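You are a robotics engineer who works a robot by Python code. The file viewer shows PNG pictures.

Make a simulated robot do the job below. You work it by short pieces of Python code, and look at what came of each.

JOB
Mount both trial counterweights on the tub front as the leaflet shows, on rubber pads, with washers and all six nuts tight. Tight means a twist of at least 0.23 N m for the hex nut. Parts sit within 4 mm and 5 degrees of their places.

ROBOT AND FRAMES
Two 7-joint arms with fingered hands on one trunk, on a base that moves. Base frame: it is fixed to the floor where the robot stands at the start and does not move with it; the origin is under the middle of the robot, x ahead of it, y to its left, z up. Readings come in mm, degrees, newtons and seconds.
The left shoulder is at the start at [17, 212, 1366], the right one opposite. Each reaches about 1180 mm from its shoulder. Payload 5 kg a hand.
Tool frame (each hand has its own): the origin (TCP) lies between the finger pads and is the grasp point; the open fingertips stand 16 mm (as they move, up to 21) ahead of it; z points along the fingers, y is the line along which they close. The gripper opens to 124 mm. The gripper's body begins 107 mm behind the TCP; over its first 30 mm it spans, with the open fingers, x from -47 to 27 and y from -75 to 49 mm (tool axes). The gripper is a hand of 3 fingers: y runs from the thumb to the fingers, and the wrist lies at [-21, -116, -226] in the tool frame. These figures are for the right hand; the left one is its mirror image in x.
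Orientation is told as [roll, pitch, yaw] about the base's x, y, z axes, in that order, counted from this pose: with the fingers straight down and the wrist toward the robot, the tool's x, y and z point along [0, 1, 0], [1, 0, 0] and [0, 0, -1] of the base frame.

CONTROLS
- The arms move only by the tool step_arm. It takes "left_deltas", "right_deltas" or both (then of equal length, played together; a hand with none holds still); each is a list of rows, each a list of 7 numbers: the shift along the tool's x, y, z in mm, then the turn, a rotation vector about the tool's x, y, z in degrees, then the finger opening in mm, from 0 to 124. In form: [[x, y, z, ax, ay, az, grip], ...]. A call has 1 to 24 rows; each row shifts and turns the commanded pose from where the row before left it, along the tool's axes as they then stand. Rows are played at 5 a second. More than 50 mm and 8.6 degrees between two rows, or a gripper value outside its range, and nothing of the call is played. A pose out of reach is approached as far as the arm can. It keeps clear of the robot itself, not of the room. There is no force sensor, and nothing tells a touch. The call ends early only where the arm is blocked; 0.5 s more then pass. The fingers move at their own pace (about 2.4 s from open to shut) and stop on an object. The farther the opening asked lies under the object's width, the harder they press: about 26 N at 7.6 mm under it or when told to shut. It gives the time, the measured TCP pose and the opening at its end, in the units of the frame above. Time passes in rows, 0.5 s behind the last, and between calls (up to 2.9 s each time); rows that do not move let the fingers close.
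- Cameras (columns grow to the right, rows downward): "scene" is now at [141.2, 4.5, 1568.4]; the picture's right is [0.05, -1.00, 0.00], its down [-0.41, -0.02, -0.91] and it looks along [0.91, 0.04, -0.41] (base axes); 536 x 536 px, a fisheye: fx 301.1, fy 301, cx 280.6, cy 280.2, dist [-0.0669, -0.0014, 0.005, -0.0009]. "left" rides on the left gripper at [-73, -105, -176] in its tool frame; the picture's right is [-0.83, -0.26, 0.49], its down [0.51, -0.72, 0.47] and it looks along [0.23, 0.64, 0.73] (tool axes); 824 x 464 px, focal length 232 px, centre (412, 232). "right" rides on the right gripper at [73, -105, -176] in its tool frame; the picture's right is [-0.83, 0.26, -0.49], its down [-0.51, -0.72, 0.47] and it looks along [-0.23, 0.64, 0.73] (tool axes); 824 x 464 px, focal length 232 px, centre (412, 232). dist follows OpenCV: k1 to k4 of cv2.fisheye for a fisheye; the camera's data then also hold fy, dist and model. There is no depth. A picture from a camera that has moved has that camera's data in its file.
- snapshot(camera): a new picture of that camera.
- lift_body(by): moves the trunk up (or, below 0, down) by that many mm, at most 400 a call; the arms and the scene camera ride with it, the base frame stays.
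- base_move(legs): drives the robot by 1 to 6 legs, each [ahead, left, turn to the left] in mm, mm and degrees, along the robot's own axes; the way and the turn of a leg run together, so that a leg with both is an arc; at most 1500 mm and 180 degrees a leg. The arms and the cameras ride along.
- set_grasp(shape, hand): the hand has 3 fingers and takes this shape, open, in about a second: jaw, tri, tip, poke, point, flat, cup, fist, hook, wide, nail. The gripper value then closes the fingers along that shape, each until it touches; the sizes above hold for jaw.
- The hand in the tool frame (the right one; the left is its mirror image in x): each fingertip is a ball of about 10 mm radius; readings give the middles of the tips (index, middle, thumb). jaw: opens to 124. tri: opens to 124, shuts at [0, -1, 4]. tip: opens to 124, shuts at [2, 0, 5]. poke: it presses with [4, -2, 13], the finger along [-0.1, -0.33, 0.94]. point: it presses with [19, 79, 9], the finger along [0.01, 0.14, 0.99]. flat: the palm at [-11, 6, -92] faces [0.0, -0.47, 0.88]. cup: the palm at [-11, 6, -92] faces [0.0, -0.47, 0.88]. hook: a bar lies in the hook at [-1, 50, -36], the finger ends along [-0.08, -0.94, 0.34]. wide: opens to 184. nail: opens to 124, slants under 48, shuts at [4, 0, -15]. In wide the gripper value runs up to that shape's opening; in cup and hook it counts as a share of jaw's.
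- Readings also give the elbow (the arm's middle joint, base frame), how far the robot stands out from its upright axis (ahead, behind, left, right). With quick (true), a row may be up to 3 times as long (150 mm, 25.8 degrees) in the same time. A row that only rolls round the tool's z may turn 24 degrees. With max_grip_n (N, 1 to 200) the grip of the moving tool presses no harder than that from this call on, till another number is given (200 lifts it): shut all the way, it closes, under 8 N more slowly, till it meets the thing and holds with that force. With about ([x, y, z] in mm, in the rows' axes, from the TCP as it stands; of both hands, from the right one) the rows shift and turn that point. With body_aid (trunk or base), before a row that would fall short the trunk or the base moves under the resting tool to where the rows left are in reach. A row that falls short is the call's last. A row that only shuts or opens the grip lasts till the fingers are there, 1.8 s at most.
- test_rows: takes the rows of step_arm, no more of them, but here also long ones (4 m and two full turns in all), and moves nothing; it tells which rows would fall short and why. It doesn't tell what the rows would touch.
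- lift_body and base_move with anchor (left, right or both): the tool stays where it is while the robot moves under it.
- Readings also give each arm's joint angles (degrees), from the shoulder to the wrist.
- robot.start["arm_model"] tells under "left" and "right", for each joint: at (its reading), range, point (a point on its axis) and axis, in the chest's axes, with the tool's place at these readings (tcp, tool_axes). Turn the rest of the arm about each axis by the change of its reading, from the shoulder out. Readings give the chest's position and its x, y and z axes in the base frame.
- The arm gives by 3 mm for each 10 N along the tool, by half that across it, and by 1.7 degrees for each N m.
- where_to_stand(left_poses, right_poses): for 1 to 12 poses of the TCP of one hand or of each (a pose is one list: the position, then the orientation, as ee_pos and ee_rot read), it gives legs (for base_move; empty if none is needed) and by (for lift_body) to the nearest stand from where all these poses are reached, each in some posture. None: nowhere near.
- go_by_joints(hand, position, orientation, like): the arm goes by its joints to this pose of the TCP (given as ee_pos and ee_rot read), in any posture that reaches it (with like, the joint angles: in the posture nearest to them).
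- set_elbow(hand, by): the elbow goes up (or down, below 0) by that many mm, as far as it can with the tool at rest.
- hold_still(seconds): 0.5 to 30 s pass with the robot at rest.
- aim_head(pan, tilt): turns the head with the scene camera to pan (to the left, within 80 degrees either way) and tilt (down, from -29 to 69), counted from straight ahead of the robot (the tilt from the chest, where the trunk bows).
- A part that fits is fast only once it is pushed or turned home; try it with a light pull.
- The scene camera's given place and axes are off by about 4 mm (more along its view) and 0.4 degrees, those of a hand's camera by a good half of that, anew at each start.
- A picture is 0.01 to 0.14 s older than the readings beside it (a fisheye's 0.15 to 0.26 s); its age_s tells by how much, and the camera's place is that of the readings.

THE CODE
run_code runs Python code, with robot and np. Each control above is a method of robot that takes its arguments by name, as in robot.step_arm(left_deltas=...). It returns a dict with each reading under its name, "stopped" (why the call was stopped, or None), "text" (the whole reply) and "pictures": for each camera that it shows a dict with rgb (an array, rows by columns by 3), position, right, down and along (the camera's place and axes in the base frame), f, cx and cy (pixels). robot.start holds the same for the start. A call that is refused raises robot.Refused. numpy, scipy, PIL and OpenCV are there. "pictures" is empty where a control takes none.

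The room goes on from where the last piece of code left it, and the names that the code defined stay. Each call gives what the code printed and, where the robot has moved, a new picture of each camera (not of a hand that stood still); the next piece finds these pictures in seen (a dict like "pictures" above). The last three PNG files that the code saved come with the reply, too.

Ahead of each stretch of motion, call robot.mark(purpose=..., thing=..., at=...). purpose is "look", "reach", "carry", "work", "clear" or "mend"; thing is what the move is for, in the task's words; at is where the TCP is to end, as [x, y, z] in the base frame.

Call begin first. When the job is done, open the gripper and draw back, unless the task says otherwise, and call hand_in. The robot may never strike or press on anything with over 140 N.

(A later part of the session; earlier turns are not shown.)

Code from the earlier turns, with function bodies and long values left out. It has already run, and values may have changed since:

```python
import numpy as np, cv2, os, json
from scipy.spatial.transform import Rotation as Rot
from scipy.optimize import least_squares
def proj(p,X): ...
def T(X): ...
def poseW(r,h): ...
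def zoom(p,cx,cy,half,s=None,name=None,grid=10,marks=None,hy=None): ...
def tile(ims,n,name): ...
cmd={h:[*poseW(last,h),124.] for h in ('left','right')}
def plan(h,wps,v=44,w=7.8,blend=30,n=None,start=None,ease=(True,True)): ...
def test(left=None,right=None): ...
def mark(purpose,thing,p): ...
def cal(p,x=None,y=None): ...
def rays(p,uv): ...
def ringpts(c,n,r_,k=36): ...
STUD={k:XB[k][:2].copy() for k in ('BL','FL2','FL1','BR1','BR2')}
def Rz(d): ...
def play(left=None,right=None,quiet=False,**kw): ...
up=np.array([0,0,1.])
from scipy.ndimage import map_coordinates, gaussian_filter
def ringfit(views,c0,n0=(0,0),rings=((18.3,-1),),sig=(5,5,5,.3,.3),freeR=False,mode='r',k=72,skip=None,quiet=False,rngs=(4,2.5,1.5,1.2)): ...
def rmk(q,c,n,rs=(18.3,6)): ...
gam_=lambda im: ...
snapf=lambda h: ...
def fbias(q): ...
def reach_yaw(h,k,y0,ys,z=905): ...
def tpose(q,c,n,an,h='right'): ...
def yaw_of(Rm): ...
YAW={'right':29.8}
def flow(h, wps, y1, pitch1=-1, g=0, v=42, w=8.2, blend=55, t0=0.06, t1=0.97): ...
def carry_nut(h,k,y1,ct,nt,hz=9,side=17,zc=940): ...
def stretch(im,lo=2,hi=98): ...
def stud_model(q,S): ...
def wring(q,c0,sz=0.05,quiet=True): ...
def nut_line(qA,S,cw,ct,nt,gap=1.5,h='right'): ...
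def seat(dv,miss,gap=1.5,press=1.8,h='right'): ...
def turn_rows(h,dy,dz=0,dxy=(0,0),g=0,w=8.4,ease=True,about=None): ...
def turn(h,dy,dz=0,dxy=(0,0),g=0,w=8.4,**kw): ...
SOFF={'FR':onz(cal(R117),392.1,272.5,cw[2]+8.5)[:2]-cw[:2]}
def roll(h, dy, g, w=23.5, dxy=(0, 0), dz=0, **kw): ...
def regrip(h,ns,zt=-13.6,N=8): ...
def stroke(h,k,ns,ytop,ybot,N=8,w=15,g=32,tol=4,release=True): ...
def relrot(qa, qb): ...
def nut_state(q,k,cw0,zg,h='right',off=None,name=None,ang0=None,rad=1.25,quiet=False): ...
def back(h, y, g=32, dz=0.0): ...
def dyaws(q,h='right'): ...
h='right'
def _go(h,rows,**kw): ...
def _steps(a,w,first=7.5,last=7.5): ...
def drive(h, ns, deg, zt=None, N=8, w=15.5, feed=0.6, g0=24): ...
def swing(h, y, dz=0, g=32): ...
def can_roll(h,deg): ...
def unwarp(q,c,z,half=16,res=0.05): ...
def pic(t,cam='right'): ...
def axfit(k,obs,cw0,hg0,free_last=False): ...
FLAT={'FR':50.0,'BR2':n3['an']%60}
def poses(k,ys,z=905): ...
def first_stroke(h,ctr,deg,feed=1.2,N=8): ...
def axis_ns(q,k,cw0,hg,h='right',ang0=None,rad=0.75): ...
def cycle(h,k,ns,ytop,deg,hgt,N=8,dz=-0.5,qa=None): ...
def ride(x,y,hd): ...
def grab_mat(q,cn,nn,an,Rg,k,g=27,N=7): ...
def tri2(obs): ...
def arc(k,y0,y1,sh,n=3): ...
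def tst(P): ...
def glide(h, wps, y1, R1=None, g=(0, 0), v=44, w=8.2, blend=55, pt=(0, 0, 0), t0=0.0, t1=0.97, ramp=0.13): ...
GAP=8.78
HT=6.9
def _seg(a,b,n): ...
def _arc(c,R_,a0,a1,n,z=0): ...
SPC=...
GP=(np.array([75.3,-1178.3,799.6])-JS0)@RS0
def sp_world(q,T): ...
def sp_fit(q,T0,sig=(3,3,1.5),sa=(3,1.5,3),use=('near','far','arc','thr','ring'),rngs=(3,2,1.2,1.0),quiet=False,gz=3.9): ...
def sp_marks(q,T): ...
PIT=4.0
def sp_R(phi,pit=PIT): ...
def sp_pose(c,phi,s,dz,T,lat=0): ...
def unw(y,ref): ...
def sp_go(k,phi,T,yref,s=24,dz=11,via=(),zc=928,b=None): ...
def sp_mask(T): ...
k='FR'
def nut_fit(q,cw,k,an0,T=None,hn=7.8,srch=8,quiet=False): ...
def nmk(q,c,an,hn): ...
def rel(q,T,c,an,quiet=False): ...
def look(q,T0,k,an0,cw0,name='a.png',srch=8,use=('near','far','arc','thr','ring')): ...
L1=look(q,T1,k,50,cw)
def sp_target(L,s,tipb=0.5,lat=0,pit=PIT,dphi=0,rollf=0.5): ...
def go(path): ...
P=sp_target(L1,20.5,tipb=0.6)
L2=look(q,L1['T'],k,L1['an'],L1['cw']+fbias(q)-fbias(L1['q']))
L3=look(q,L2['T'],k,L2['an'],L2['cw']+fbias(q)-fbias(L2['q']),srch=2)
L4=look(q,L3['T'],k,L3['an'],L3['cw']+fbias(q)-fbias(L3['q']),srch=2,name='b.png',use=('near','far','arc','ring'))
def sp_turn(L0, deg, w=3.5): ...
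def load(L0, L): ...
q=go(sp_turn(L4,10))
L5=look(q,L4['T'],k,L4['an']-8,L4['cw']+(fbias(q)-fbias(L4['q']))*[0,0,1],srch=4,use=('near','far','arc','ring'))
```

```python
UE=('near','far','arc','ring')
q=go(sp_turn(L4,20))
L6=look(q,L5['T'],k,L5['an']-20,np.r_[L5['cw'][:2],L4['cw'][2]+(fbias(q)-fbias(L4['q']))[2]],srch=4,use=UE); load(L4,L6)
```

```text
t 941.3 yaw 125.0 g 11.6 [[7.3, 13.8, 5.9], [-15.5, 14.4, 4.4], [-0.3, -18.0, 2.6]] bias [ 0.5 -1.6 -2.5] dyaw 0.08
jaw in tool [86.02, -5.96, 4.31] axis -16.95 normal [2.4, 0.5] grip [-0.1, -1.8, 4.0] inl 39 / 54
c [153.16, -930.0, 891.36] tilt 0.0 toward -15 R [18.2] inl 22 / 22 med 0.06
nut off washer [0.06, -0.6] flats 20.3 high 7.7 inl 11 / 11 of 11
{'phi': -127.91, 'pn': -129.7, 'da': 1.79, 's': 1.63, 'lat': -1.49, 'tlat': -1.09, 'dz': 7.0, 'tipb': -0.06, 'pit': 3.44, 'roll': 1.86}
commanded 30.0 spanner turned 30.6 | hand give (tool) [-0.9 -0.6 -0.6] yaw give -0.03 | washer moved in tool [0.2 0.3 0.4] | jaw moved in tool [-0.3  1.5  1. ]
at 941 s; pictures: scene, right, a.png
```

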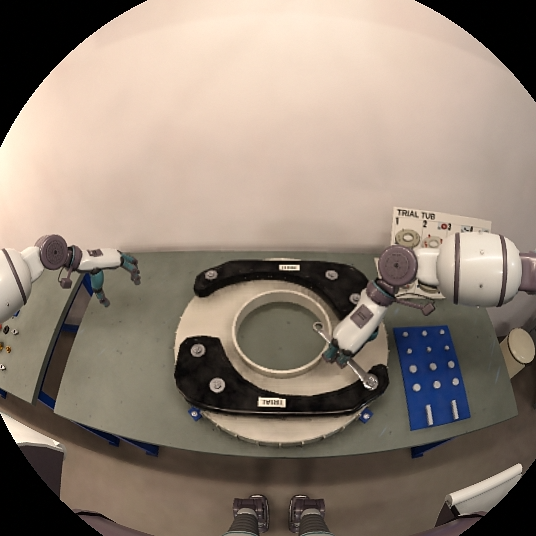

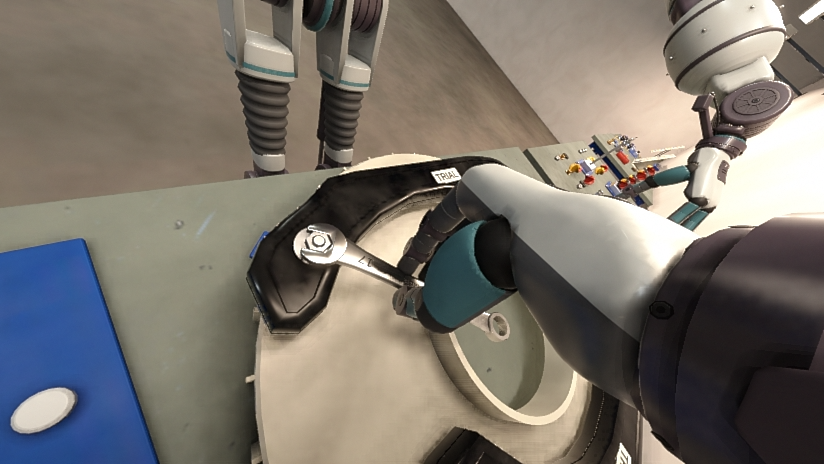

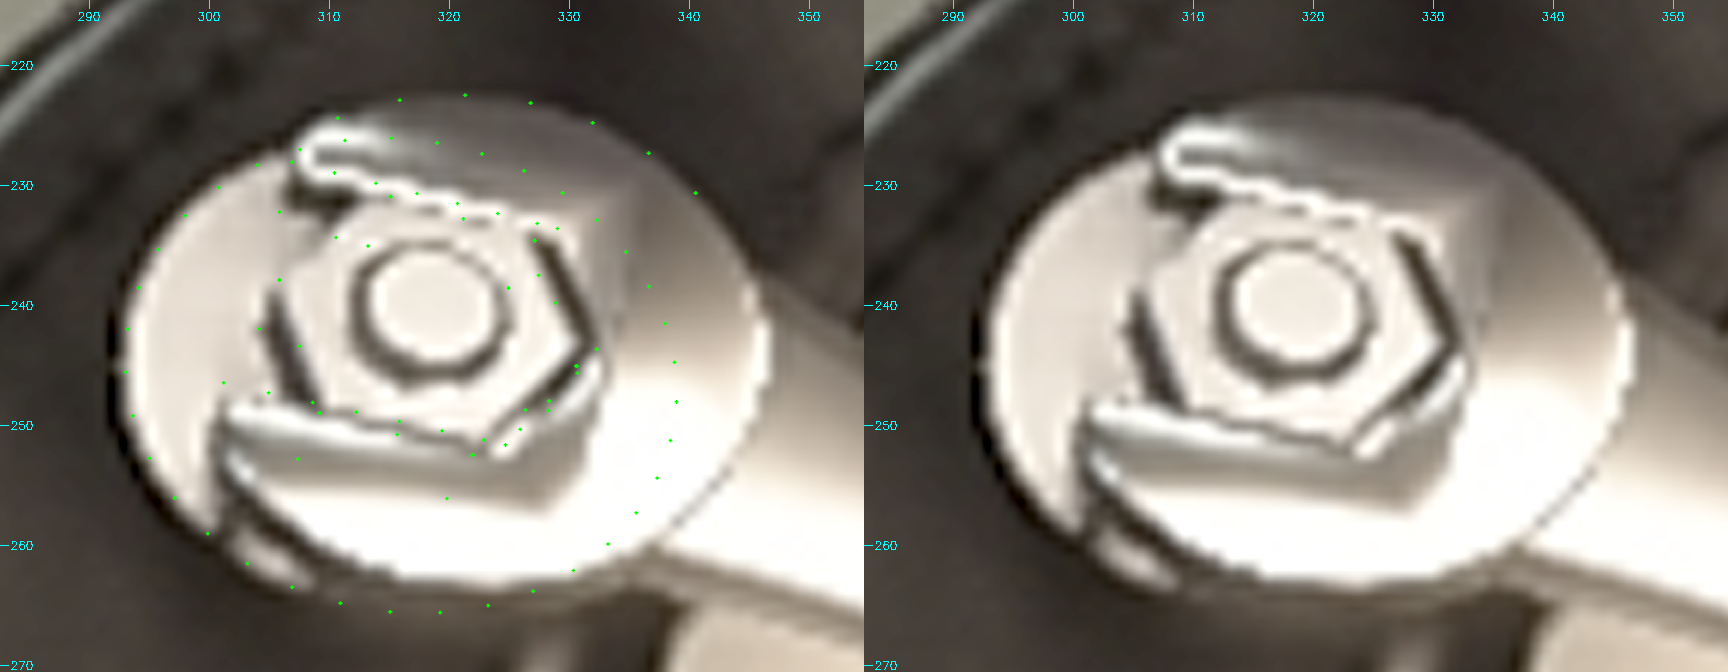

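```python
def patch_shift(qa,qb,box):
    x0,y0,x1,y1=box; f=lambda q_:cv2.GaussianBlur(np.log(q_['rgb'].astype(np.float32)+20),(0,0),0.7)
    a,b=f(qa),f(qb); g=lambda im:np.sqrt((cv2.Sobel(im,cv2.CV_32F,1,0)**2+cv2.Sobel(im,cv2.CV_32F,0,1)**2).sum(-1))**0.5
    a,b=g(a),g(b); Y,X=np.mgrid[y0:y1,x0:x1]; A=a[y0:y1,x0:x1]; A=(A-A.mean())/A.std()
    def res(d): B=map_coordinates(b,[Y+d[1],X+d[0]],order=3,prefilter=False); return ((B-B.mean())/B.std()-A).ravel()
    return least_squares(res,[0.01,0.01],loss='soft_l1',f_scale=0.3,diff_step=None).x
BOX={'thumb':(398,290,422,314),'index':(404,246,420,270),'text':(355,252,376,268),'palm':(478,215,515,290)}
def fgive(qa,qb): 
    out={n_:np.round(patch_shift(qa,qb,b_),2).tolist() for n_,b_ in BOX.items()}; print(out); return out
for L_ in (L1,L2,L3,L5,L6): fgive(L4['q'],L_['q'])
tile([gam_(zoom(L_['q'],405,280,50,6,grid=20)) for L_ in (L4,L5,L6)],3,'a.png')
```

```text
{'thumb': [-0.05, -0.11], 'index': [-0.03, -0.02], 'text': [0.11, -0.79], 'palm': [0.0, -0.08]}
{'thumb': [-0.04, -0.16], 'index': [-0.02, -0.05], 'text': [0.02, -0.78], 'palm': [0.01, -0.02]}
{'thumb': [-0.04, -0.11], 'index': [-0.01, -0.06], 'text': [-0.19, -0.29], 'palm': [-0.0, -0.05]}
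{'thumb': [-0.02, -0.03], 'index': [0.12, 0.05], 'text': [-0.43, 0.43], 'palm': [-0.0, -0.09]}
{'thumb': [-0.1, -0.09], 'index': [0.3, 0.03], 'text': [-0.19, -0.16], 'palm': [-0.01, -0.04]}
at 941 s; pictures: a.png
```

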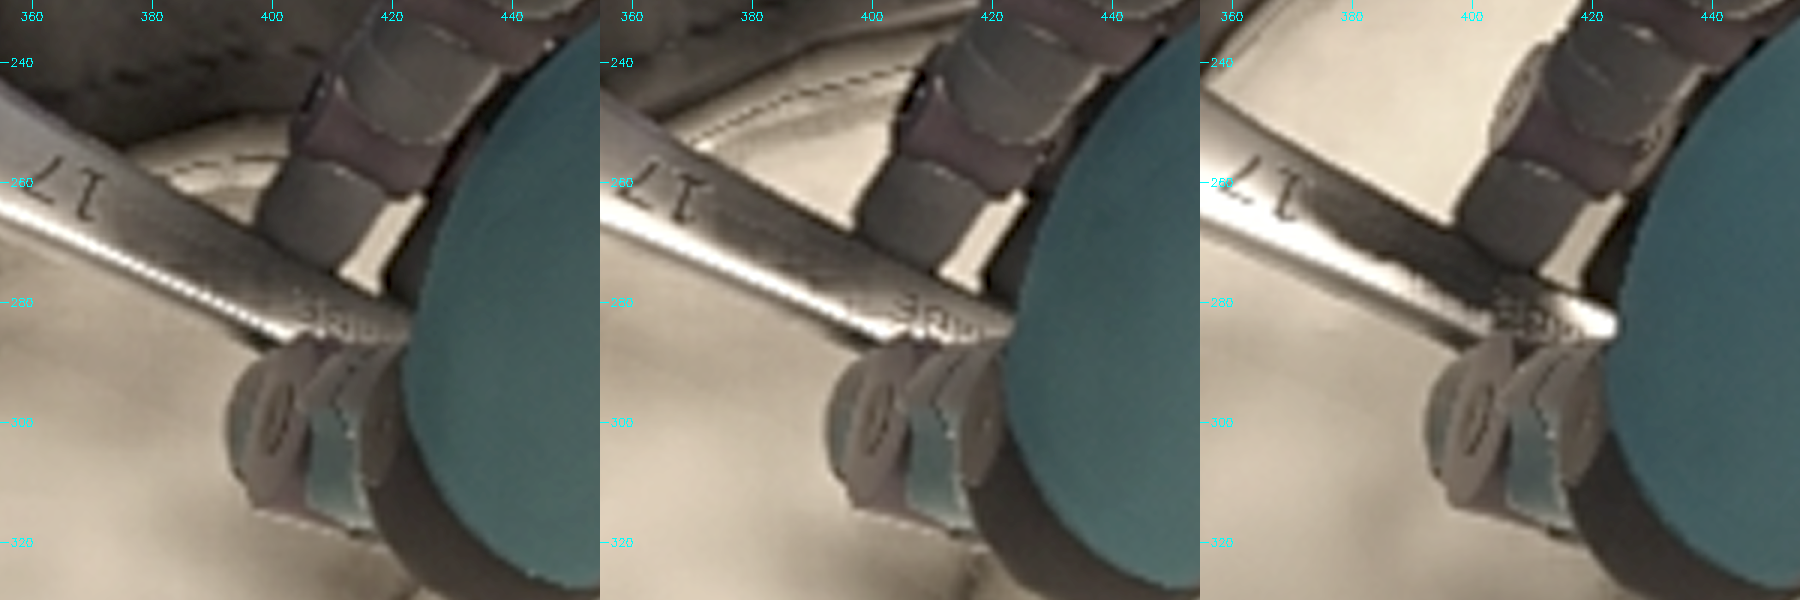

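```python
def scene_pts(pc,P):
    D=rays(pc,P); o=pc['position']; f=lambda z:o+D*((z-o[2])/np.where(D[:,2]<-1e-3,D[:,2],-1e-3))[:,None]
    X=f(780); ok=(D[:,2]<-0.15)&(X[:,0]>3)&(X[:,0]<705)&(X[:,1]<-5)&(X[:,1]>-1480)
    M=f(785.3); m=(M[:,0]>57)&(M[:,0]<372)&(M[:,1]<-1075)&(M[:,1]>-1275); X[m]=M[m]
    T_=f(850); tub=np.linalg.norm(T_[:,:2]-[323,-719.5],axis=1)
    hid=(tub<305)|(np.linalg.norm(f(890)[:,:2]-[323,-719.5],axis=1)<305)|(np.linalg.norm(X[:,:2]-[323,-719.5],axis=1)<345)
    ok&=~hid; ok&=~((X[:,0]>470)&(X[:,1]<-1040))
    W_=f(888.8); X[hid]=W_[hid]
    return X,ok,hid
HM=np.full((464,824),255,np.uint8); cv2.fillPoly(HM,[np.array([[380,345],[380,235],[450,150],[824,150],[824,464],[520,464],[520,350]])],0); cv2.fillPoly(HM,[np.array([[300,215],[350,215],[420,270],[400,300],[295,268]])],0)
def relpose(qa,qb,Pa=None,quiet=False):
    # pose of hand b, given that of hand a, from the table's marks and the weights' tops
    pa,pb=cal(qa),cal(qb); Y,Xp=np.mgrid[0:464,0:824]; P=np.c_[Xp.ravel(),Y.ravel()].astype(float); X,ok,hid=scene_pts(pb,P); U=proj(pa,X).astype(np.float32).reshape(464,824,2)
    ga,gb=[cv2.cvtColor(q_['rgb'],cv2.COLOR_RGB2GRAY) for q_ in (qa,qb)]; wa=cv2.remap(ga,U[...,0],U[...,1],cv2.INTER_CUBIC); va=cv2.remap(HM,U[...,0],U[...,1],cv2.INTER_NEAREST,borderValue=0)
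    m=cv2.erode((ok.reshape(464,824)&(va>0)&(HM>0)).astype(np.uint8)*255,np.ones((13,13),np.uint8))
    hp=lambda g:np.clip(128+(cv2.GaussianBlur(g.astype(np.float32),(0,0),0.8)-cv2.GaussianBlur(g.astype(np.float32),(0,0),5))*4,0,255).astype(np.uint8)
    A_,B_=hp(wa),hp(gb); F_=cv2.goodFeaturesToTrack(A_,150,0.02,8,mask=m); Q,st,er=cv2.calcOpticalFlowPyrLK(A_,B_,F_,None,winSize=(15,15),maxLevel=1); g=st.ravel()==1; F_,Q=F_[g,0].astype(float),Q[g,0]
    X=scene_pts(pb,F_)[0]; c=poseW(qb['read'],h)[0]
    return X,Q,pb,c
def precise(La,Lb):
    X,Q,pb,c=relpose(La['q'],Lb['q']); ring=ringpts(La['cw'],up,1e-3,2)[:1]; X=np.vstack([X,np.repeat(La['cw'][None],6,0)]); Q=np.vstack([Q,np.repeat(proj(pb,Lb['cw'])[None],6,0)])
    def res(y): return np.r_[(proj(pb,(X-c-y[:3])@Rot.from_rotvec(y[3:],degrees=True).as_matrix()+c)-Q).ravel(),y[:3]/1.5*0.2,y[3:]/0.3*0.2]
    s=least_squares(res,np.zeros(6),loss='cauchy',f_scale=0.2); y=s.x
    db=(fbias(Lb['q'])+y[:3]-fbias(La['q']))@Lb['q']['cmd'][1]; dy=dyaws(Lb['q'])[0]+y[5]-dyaws(La['q'])[0]
    print('n',len(X),'med',np.median(np.abs(s.fun)).round(2),'give in tool',np.round(db,2).tolist(),'yaw give',round(dy,2),'=> N m',round(db[1]/0.15*0.086+dy/1.7,2)); return db,dy
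for L_ in (L1,L2,L3,L5,L6): precise(L4,L_)
precise(L5,L6)
```

```text
n 27 med 0.13 give in tool [-0.09, 0.19, -0.53] yaw give -0.03 => N m 0.09
n 39 med 0.25 give in tool [-0.57, -1.08, -1.55] yaw give -0.45 => N m -0.88
n 27 med 0.11 give in tool [-0.1, -1.2, -1.29] yaw give -0.39 => N m -0.92
n 57 med 0.26 give in tool [0.04, 0.22, -1.48] yaw give -0.31 => N m -0.05
n 51 med 0.18 give in tool [-0.23, -0.73, -0.43] yaw give -0.13 => N m -0.49
n 51 med 0.36 give in tool [-0.54, -0.13, 2.27] yaw give 0.3 => N m 0.1
at 941 s; pictures: none, as the robot has not moved
```

```python
def sp_off(L0,back=2.0):
    # unload, draw the jaw off along its axis and lift
    P=sp_turn(L0,-back,w=5)[-1]; T=L0['T']; u=P[1]@T[1][:,0]; u[2]=0; u/=np.linalg.norm(u)
    return [P,[P[0]-u*5,P[1],0],[P[0]-u*13+[0,0,1],P[1],0],[P[0]-u*20+[0,0,7],P[1],0]]
def sp_next(L0,T,k,phi,yref,b,via=(),zc=925,s=23.5,dz=10.5):
    mark('clear','hex nut',sp_off(L0)[-1][0]); off=sp_off(L0); save=cmd[h]; cmd[h]=off[-1]; y_=YAW[h]; YAW[h]=unw(yaw_of(off[-1][1]),y_)
    try:
        c=np.r_[STUD[k]+SOFF[k]*0.5,891.9]; p1,R1=sp_pose(c,phi,s,dz,T); p1=p1-b; y1=unw(yaw_of(R1),yref)
        p0=cmd[h][0]; d=p1-p0; d[2]=0; L=np.linalg.norm(d); d/=L
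        wps=[np.r_[(p0+d*min(6,L*.1))[:2],zc]]+[np.array(x,float) for x in via]+[np.r_[(p1-d*min(10,L*.1))[:2],zc+1],p1]
        path=glide(h,wps,y1,R1,v=40,blend=22,t0=0.12,t1=0.86)
    finally: cmd[h]=save; YAW[h]=y_
    # clearance of the spanner and the fingertips over the other nuts
    worst=99
    for p_,R_,_ in path:
        o=p_+b+R_@T[0]; Rw=R_@T[1]; pts=o+np.array([[8-t*200,t*50,-7] for t in np.linspace(0.08,1,24)])@Rw.T; tips=p_+b+np.array([[8,14,15],[-16,14,15],[0,-18,14]])@R_.T
        for kk in STUD:
            for X,rad in [(x,26) for x in pts]+[(x,22) for x in tips]:
                if kk not in (k,L0['k']) and np.linalg.norm(X[:2]-STUD[kk])<rad: worst=min(worst,X[2]-901)
    t=test(right=off+path); print('least height over other nuts',round(worst,1)); assert 'every row' in t['text'] and worst>5
    play(right=off,quiet=True); mark('carry','spanner',p1); r=play(right=path,quiet=True); YAW[h]=y1; q=snapf(h); print('t',r['t'],'yaw',round(y1,1),'g',r['right_grip_width'],'bias',fbias(q)); return q
def sp_fit0(q,T):
    return sp_fit(q,T,rngs=(5,3,2,1.2,1),quiet=True)
L4['k']='FR'; L4['T']=L6['T']; TURNED={'FR':30}; BI=np.array([0.3,-1.2,-2.3])
k='BR2'; q=sp_next(L4,L6['T'],k,305,198,BI)
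T1=sp_fit0(q,L6['T']); cw=ringfit([q],[*STUD[k],891.9],rings=((18.2,-1),),sig=(4,4,0.3,.001,.001),skip=sp_mask(T1),rngs=(6,4,2.5,1.5,1.2),quiet=True)[0]
L1=look(q,T1,k,FLAT[k],cw)
```

```text
18 rows: every row is in reach
right fingertips at the last pose, as now bent (base frame): [[1363.0, -508.0, 905.0], [1342.0, -497.0, 907.0], [1372.0, -477.0, 907.0]]
least height over other nuts 99
t 945.6 yaw 198.1 g 11.4 bias [ 0.2 -2.9 -0.4]
jaw in tool [85.84, -6.23, 2.29] axis -15.65 normal [0.8, -0.1] grip [-0.3, -4.0, 4.2] inl 47 / 59
c [405.52, -926.2, 891.94] tilt 0.0 toward 50 R [18.2] inl 56 / 56 med 0.07
nut off washer [-0.65, 0.59] flats 38.1 high 7.94 inl 55 / 67 of 67
{'phi': -56.29, 'pn': -51.93, 'da': -4.36, 's': 22.08, 'lat': 1.75, 'tlat': 0.77, 'dz': 14.09, 'tipb': 7.15, 'pit': 2.85, 'roll': -0.79}
at 946 s; pictures: scene, right, a.png
```

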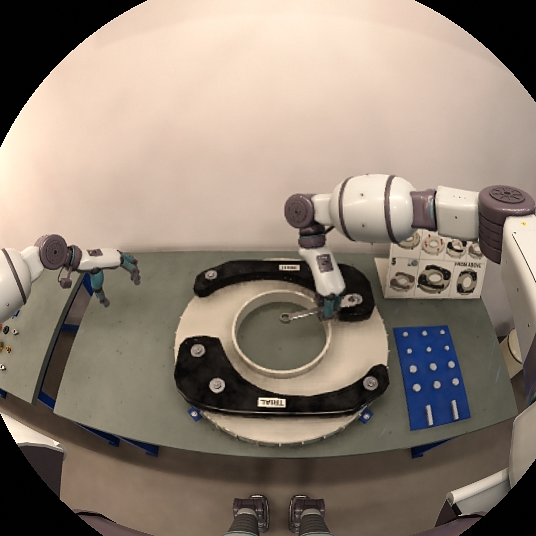

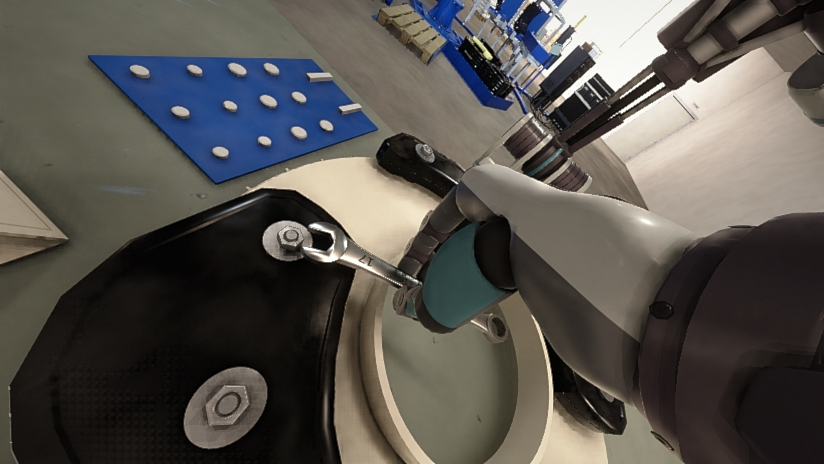

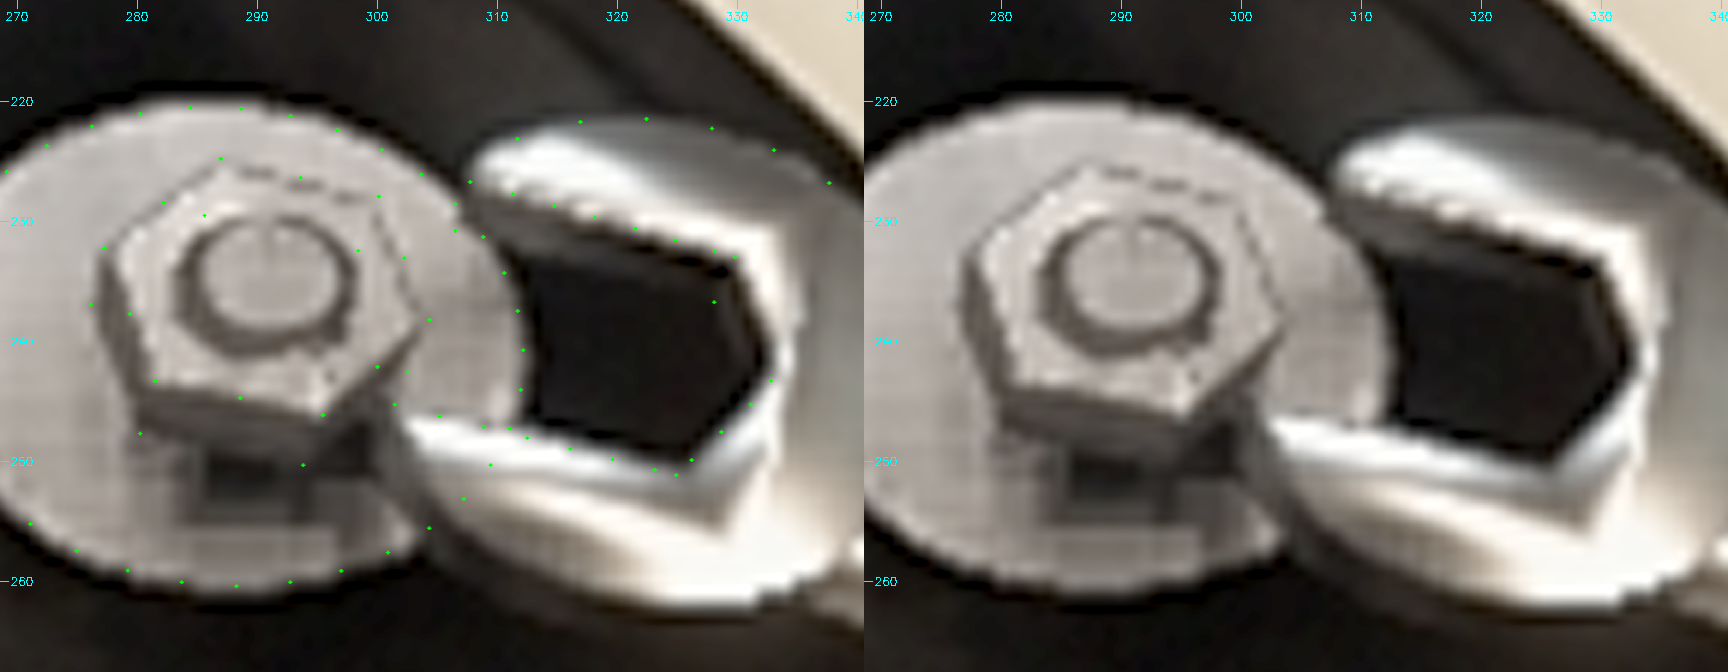

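```python
import inspect
print(k, {kk:(v if np.isscalar(v) else type(v)) for kk,v in L1.items()})
```

```text
BR2 {'q': <class 'dict'>, 'T': <class 'tuple'>, 'cw': <class 'numpy.ndarray'>, 'c': <class 'numpy.ndarray'>, 'an': np.float64(38.067181912290195), 'hn': np.float64(7.935984295007303), 'phi': np.float64(-56.29332731451683), 'pn': np.float64(-51.932818087709805), 'da': np.float64(-4.360509226807025), 's': np.float64(22.081700542965816), 'lat': np.float64(1.749434682430581), 'tlat': np.float64(0.7697224403523155), 'dz': np.float64(14.08778421882289), 'tipb': np.float64(7.154468184321104), 'pit': np.float64(2.851373539854339), 'roll': np.float64(-0.7907599962426629)}
at 946 s; pictures: none, as the robot has not moved
```

```python
print(GP,UE,GAP,HT,PIT,BI,T,T1)
print({k_:(SPC[k_].shape, np.round(SPC[k_].mean(0),1)) for k_ in SPC})
```

```text
[-83.5  21.   -3.2] ('near', 'far', 'arc', 'ring') 8.78 6.9 4.0 [ 0.3 -1.2 -2.3] <function T at 0x7f3ce9396020> (array([85.9, -5.9,  2.9]), array([[ 1. , -0.3,  0. ],
       [-0.3, -1. , -0. ],
       [ 0. , -0. , -1. ]]))
{'near': ((12, 3), array([4. , 8.8, 0. ])), 'far': ((12, 3), array([ 4. , -8.8,  0. ])), 'arc': ((14, 3), array([ -2.2, -16.5,   0. ])), 'thr': ((5, 3), array([-7. ,  4.8,  0. ])), 'ring': ((16, 3), array([-189.9,   41.8,    1.5]))}
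at 946 s; pictures: none, as the robot has not moved
```

```python
q=L1['q']; Tq=L1['T']
c_,Rw_=sp_world(q,Tq); pc=cal(q)
ur=proj(pc,c_+Rw_@np.array([-189.9,41.8,1.5])); uj=proj(pc,c_)
print(ur,uj)
tile([gam_(zoom(q,uj[0],uj[1],40,10,hy=32,marks=sp_marks(q,Tq))),gam_(zoom(q,ur[0],ur[1],80,5,hy=64,marks=sp_marks(q,Tq)))],2,'a.png')
from PIL import Image
Image.fromarray(q['rgb']).resize((1648,928)).save('b.png')
for nm in ['L2','L4','L6']:
    try:
        Lx=globals()[nm]; Tx=Lx['T']; print(nm,Lx.get('k'),np.round(Tx[0],2),round(np.degrees(np.arctan2(Tx[1][1,0],Tx[1][0,0])),2),np.round(Tx[0]+Tx[1]@GP,1))
    except Exception as e: print(nm,e)
```

```text
[501.2 324.8] [321.3 240.2]
L2 None [85.9 -6.6  3. ] -17.17 [-0.1 -2.   3.7]
L4 FR [86.  -6.   4.3] -16.95 [-0.1 -1.8  4. ]
L6 None [86.  -6.   4.3] -16.95 [-0.1 -1.8  4. ]
at 946 s; pictures: a.png, b.png
```

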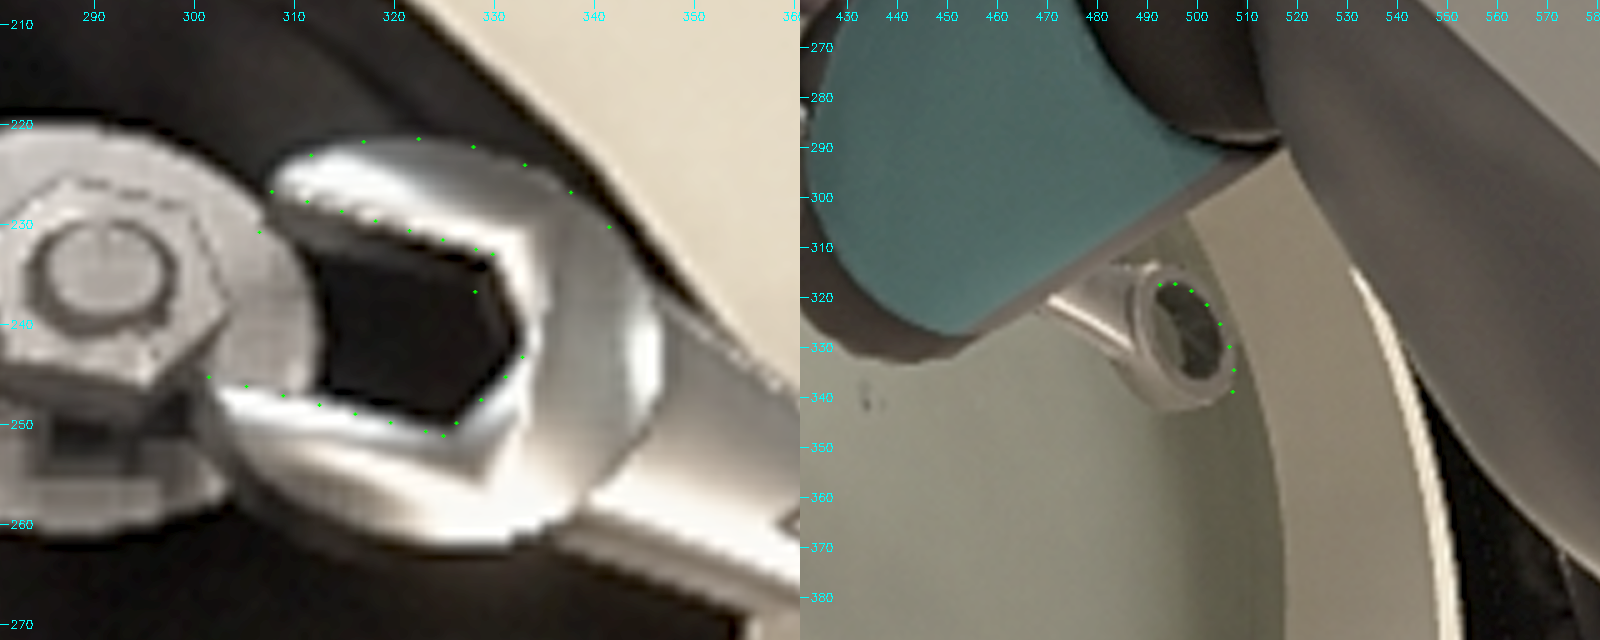

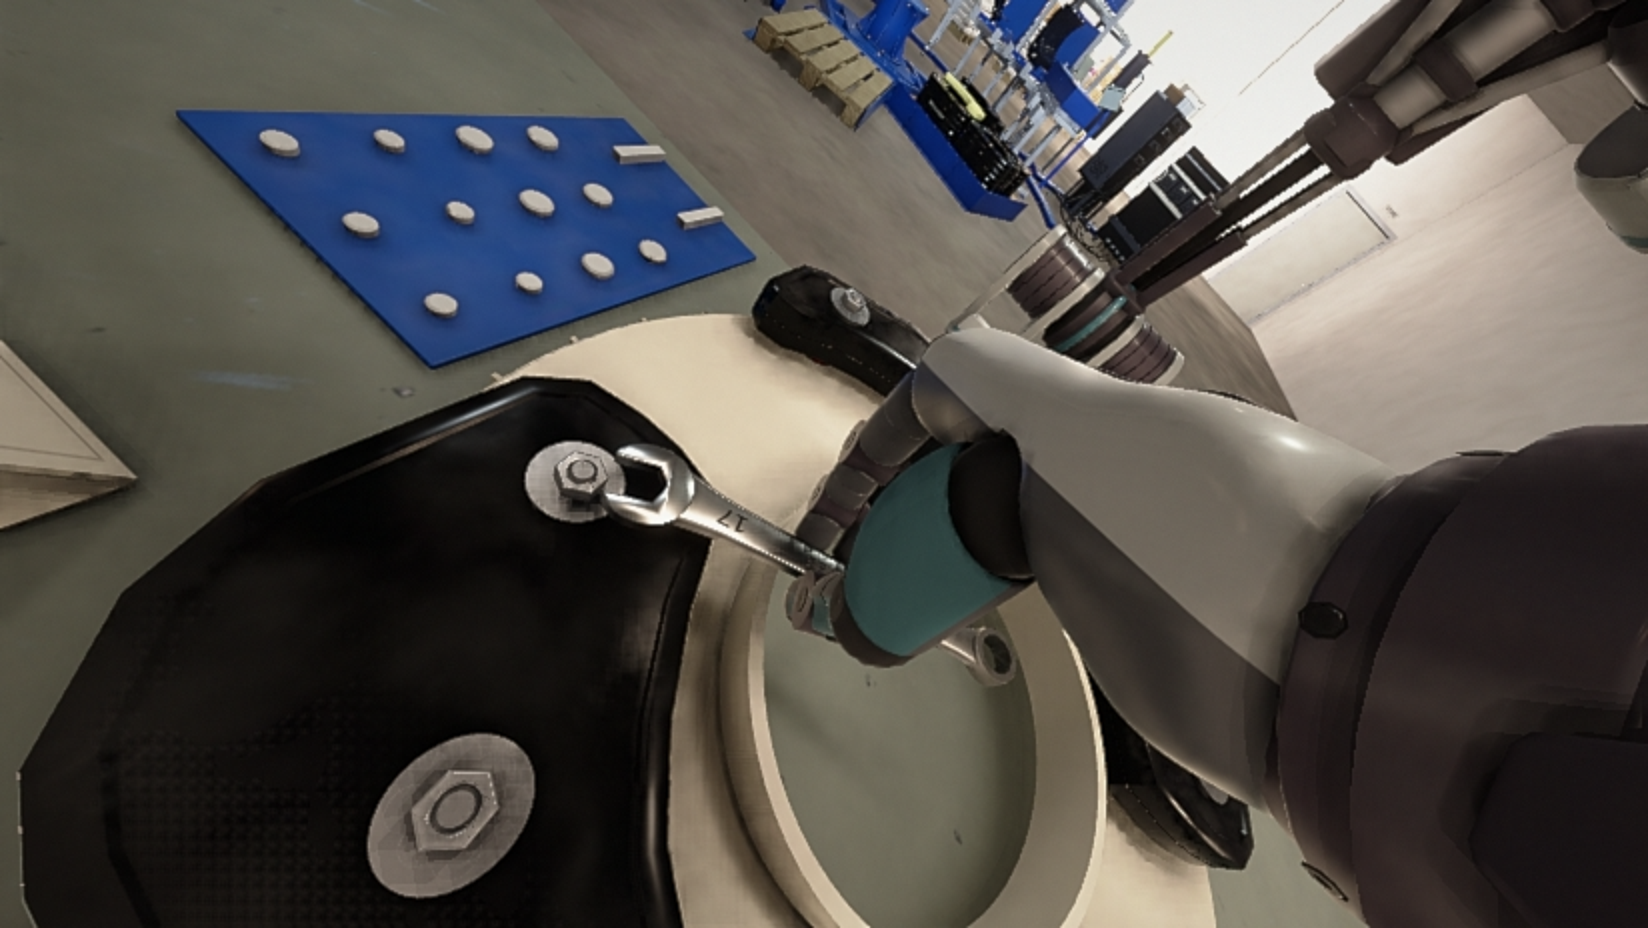

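```python
Ta=sp_fit(q,L4['T'],rngs=(2,1.5,1.2,1.0))
Tb=sp_fit(q,L4['T'],rngs=(3,2,1.2,1.0),use=('near','far','arc','thr'))
tile([gam_(zoom(q,uj[0],uj[1],40,10,hy=32,marks=sp_marks(q,Ta))),gam_(zoom(q,ur[0],ur[1],40,10,hy=32,marks=sp_marks(q,Ta))),gam_(zoom(q,uj[0],uj[1],40,10,hy=32,marks=sp_marks(q,L4['T']))),gam_(zoom(L4['q'],ur[0],ur[1],40,10,hy=32,marks=sp_marks(L4['q'],L4['T'])))],2,'a.png')
```

```text
jaw in tool [85.93, -5.08, 3.99] axis -16.36 normal [2.2, -0.1] grip [-0.2, -1.8, 3.9] inl 51 / 57
jaw in tool [85.93, -4.87, 4.18] axis -17.85 normal [2.3, 0.0] grip [-0.1, 0.7, 3.9] inl 43 / 43
at 946 s; pictures: a.png
```

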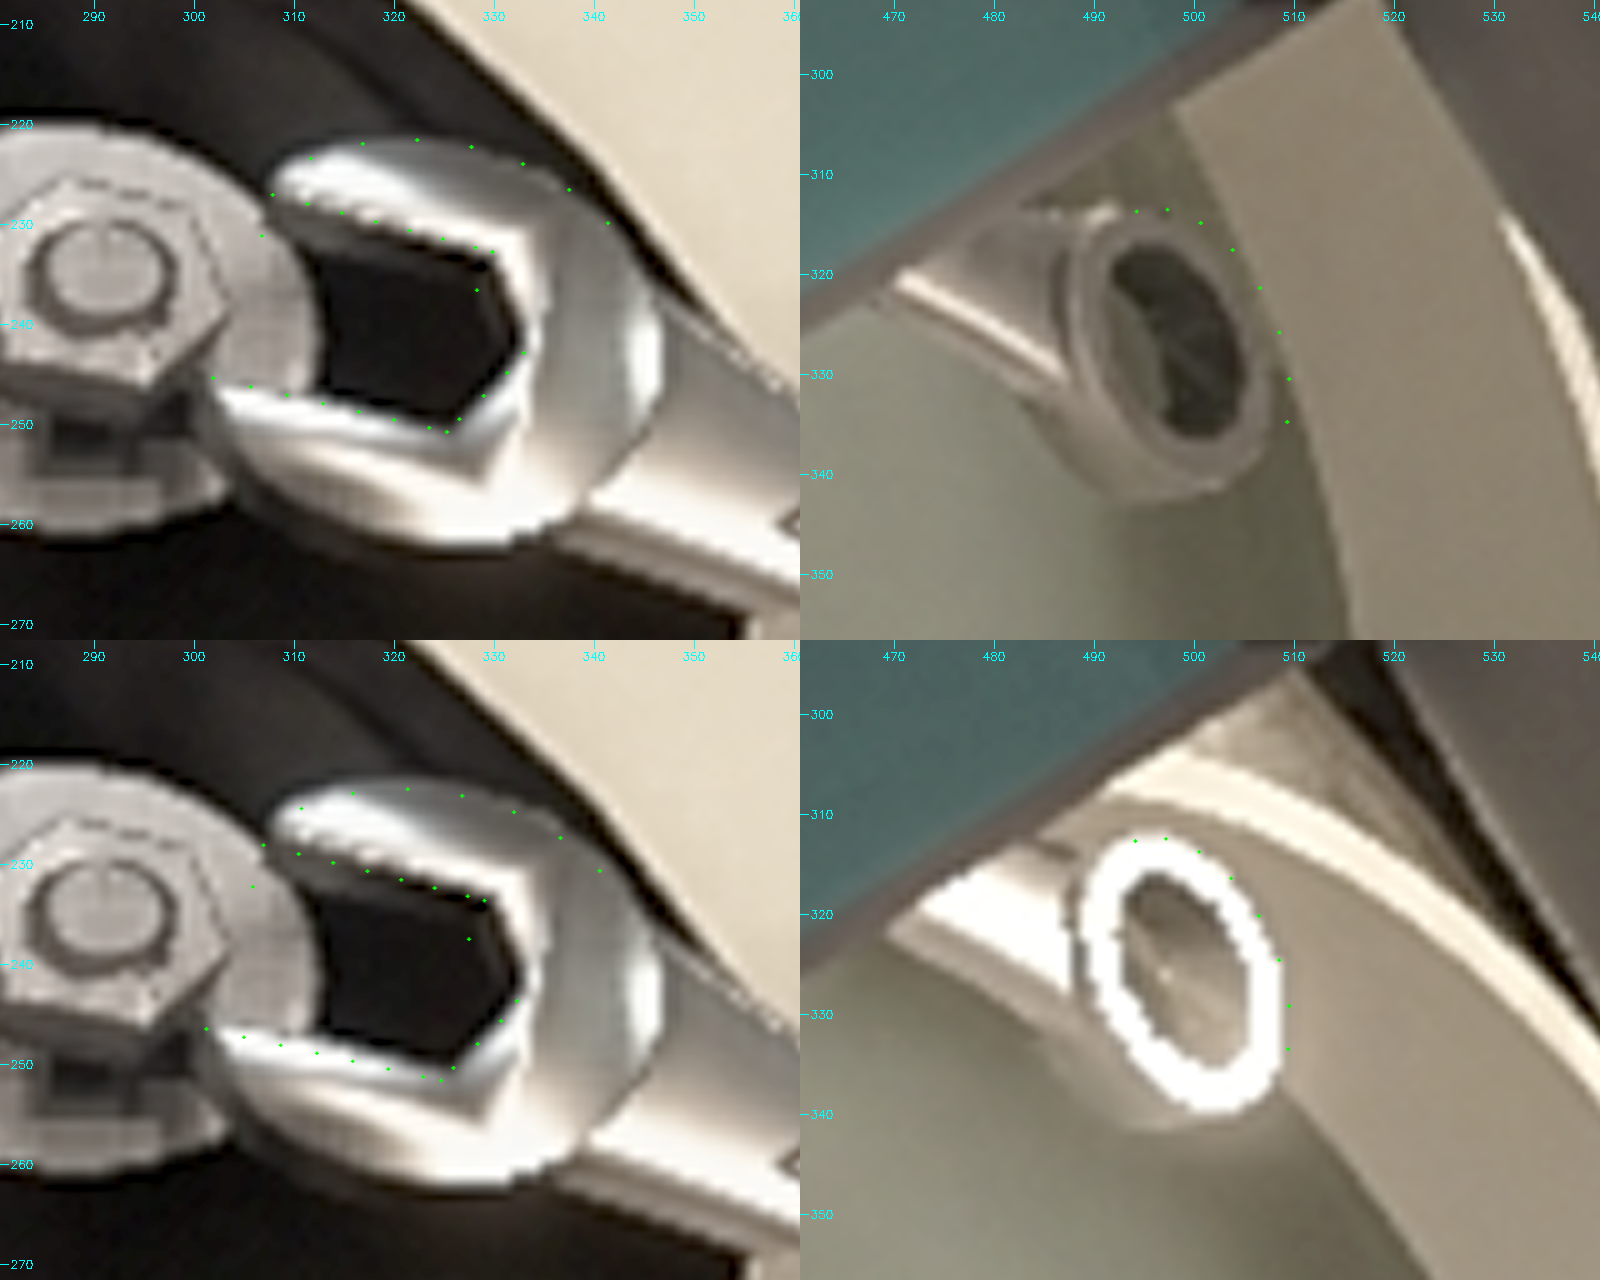

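```python
def look(q,T0,k,an0,cw0,name='a.png',srch=8,use=('near','far','arc','thr','ring')):
    T=sp_fit(q,T0,use=use,rngs=(2,1.5,1.2,1.0)); cw=ringfit([q],cw0,rings=((18.2,-1),),sig=(3,3,0.05,.001,.001),skip=sp_mask(T),rngs=(4,2.5,1.5,1.2))[0]
    c,an,hn=nut_fit(q,cw,k,an0,T,srch=srch); R_=rel(q,T,c,an); u=(proj(cal(q),c)+proj(cal(q),sp_world(q,T)[0]))/2
    tile([gam_(zoom(q,u[0],u[1],36,12,hy=28,marks=np.vstack([sp_marks(q,T),rmk(q,cw,up,(18.2,)),nmk(q,c,an,hn)]))),gam_(zoom(q,u[0],u[1],36,12,hy=28))],2,name)
    return dict(q=q,T=T,cw=cw,c=c,an=an,hn=hn,k=k,**R_)
def sp_fit0(q,T):
    Tj=sp_fit(q,T,rngs=(4,2.5,1.5,1.2),use=('near','far','arc','thr'),sa=(0.5,1,1),quiet=True)
    return sp_fit(q,Tj,rngs=(2,1.5,1.2,1),quiet=True)
L1=look(q,Ta,k,38.1,L1['cw'])
tg=sp_target(L1,20.5,tipb=0.6); mark('work','hex nut',tg[0])
q=go(plan(h,[tuple(tg)],n=3))
L2=look(q,L1['T'],k,L1['an'],L1['cw']+fbias(q)-fbias(L1['q']))
```

```text
jaw in tool [85.91, -5.11, 3.94] axis -16.36 normal [2.2, -0.2] grip [-0.2, -1.8, 3.9] inl 51 / 57
c [405.52, -926.19, 891.94] tilt 0.0 toward 51 R [18.2] inl 57 / 57 med 0.07
nut off washer [-0.65, 0.59] flats 38.0 high 7.93 inl 58 / 69 of 69
{'phi': -55.61, 'pn': -51.98, 'da': -3.62, 's': 22.46, 'lat': 0.62, 'tlat': -0.19, 'dz': 12.46, 'tipb': 5.24, 'pit': 4.14, 'roll': -0.43}
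t 946.5 yaw 201.7 g 11.4 [[6.6, 13.7, 4.6], [-14.3, 14.4, 4.8], [-0.3, -18.0, 2.6]] bias [-0.3 -1.2 -1.2] dyaw -0.03
jaw in tool [85.92, -5.0, 4.15] axis -16.3 normal [2.4, -0.3] grip [-0.2, -1.8, 3.8] inl 51 / 56
c [405.84, -925.28, 891.15] tilt 0.0 toward 44 R [18.2] inl 55 / 55 med 0.07
nut off washer [-0.69, 0.54] flats 37.4 high 8.0 inl 54 / 67 of 67
{'phi': -52.03, 'pn': -52.65, 'da': 0.62, 's': 21.7, 'lat': -0.41, 'tlat': -0.27, 'dz': 7.54, 'tipb': 0.31, 'pit': 4.24, 'roll': -0.21}
at 947 s; pictures: scene, right, a.png
```

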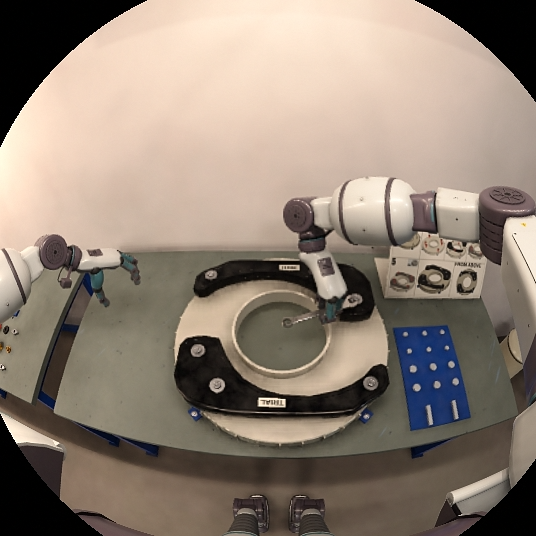

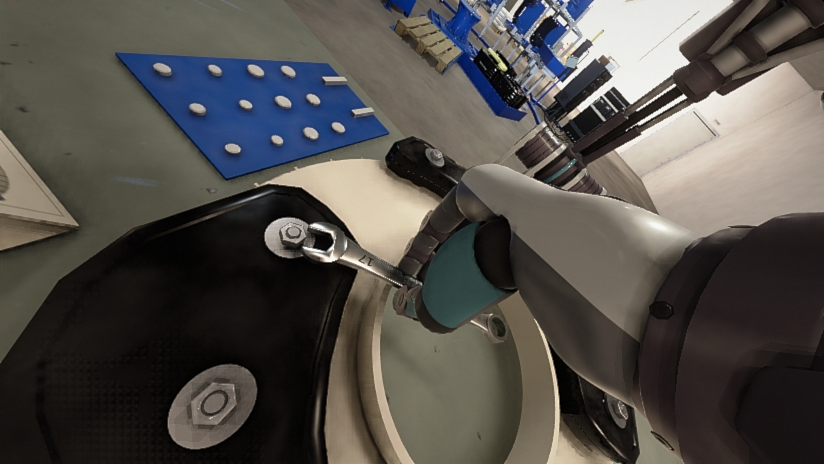

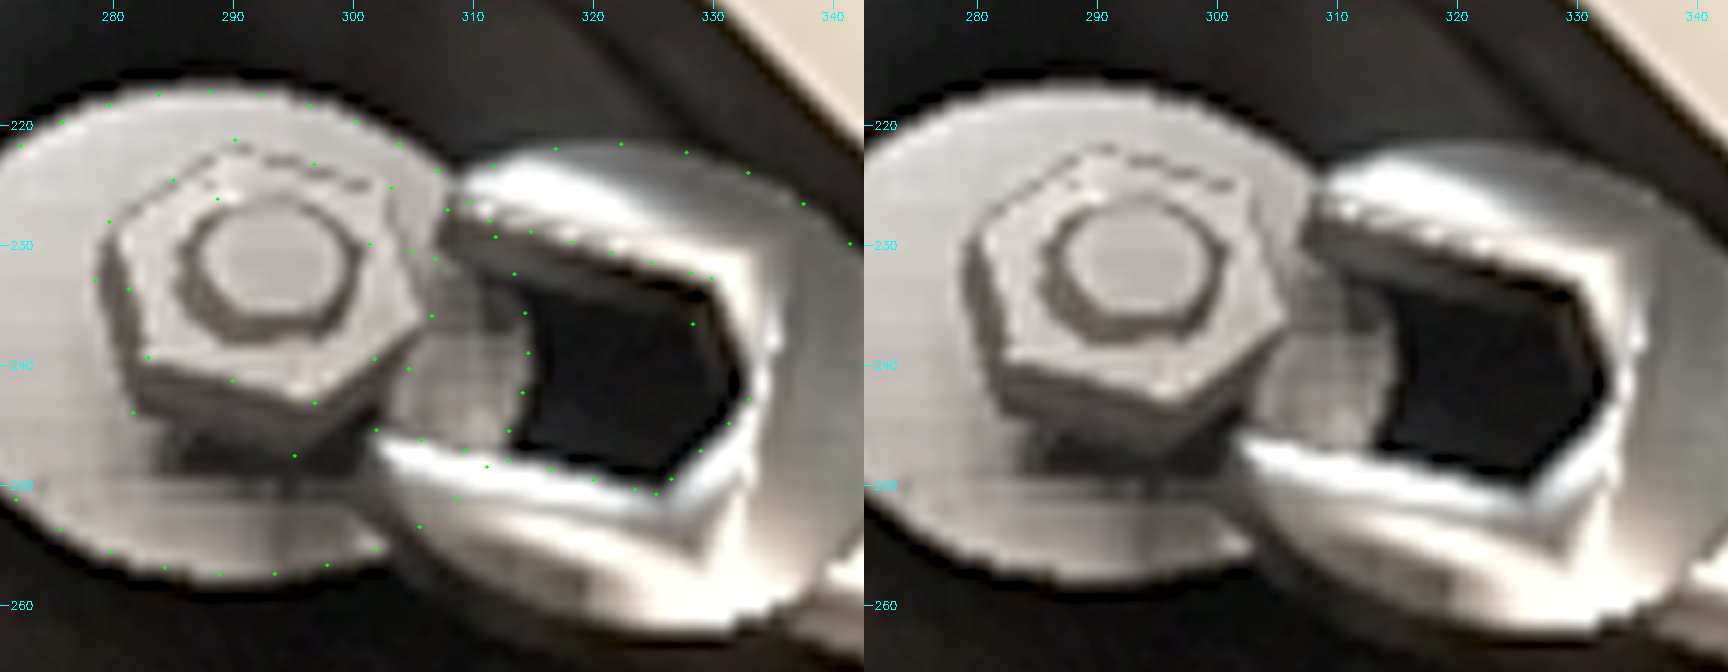

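```python
q=go([sp_target(L2,s,tipb=0.4,lat=0.2) for s in (19.5,17,14.5,12.5)])
L3=look(q,L2['T'],k,L2['an'],L2['cw']+fbias(q)-fbias(L2['q']),srch=2)
```

```text
t 947.6 yaw 201.1 g 11.3 [[6.6, 13.7, 4.6], [-14.9, 14.1, 5.3], [-0.1, -17.9, 3.7]] bias [-1.   2.5 -1.3] dyaw 0.11
jaw in tool [84.91, -1.93, 4.36] axis -16.74 normal [2.6, 0.7] grip [-1.2, 1.9, 3.7] inl 47 / 52
c [405.8, -926.0, 891.05] tilt 0.0 toward 46 R [18.2] inl 51 / 51 med 0.05
nut off washer [-0.67, 0.7] flats 38.5 high 7.79 inl 42 / 57 of 57
{'phi': -52.08, 'pn': -51.46, 'da': -0.62, 's': 18.13, 'lat': 0.04, 'tlat': -0.1, 'dz': 6.86, 'tipb': -0.41, 'pit': 4.38, 'roll': 0.93}
at 948 s; pictures: scene, right, a.png
```

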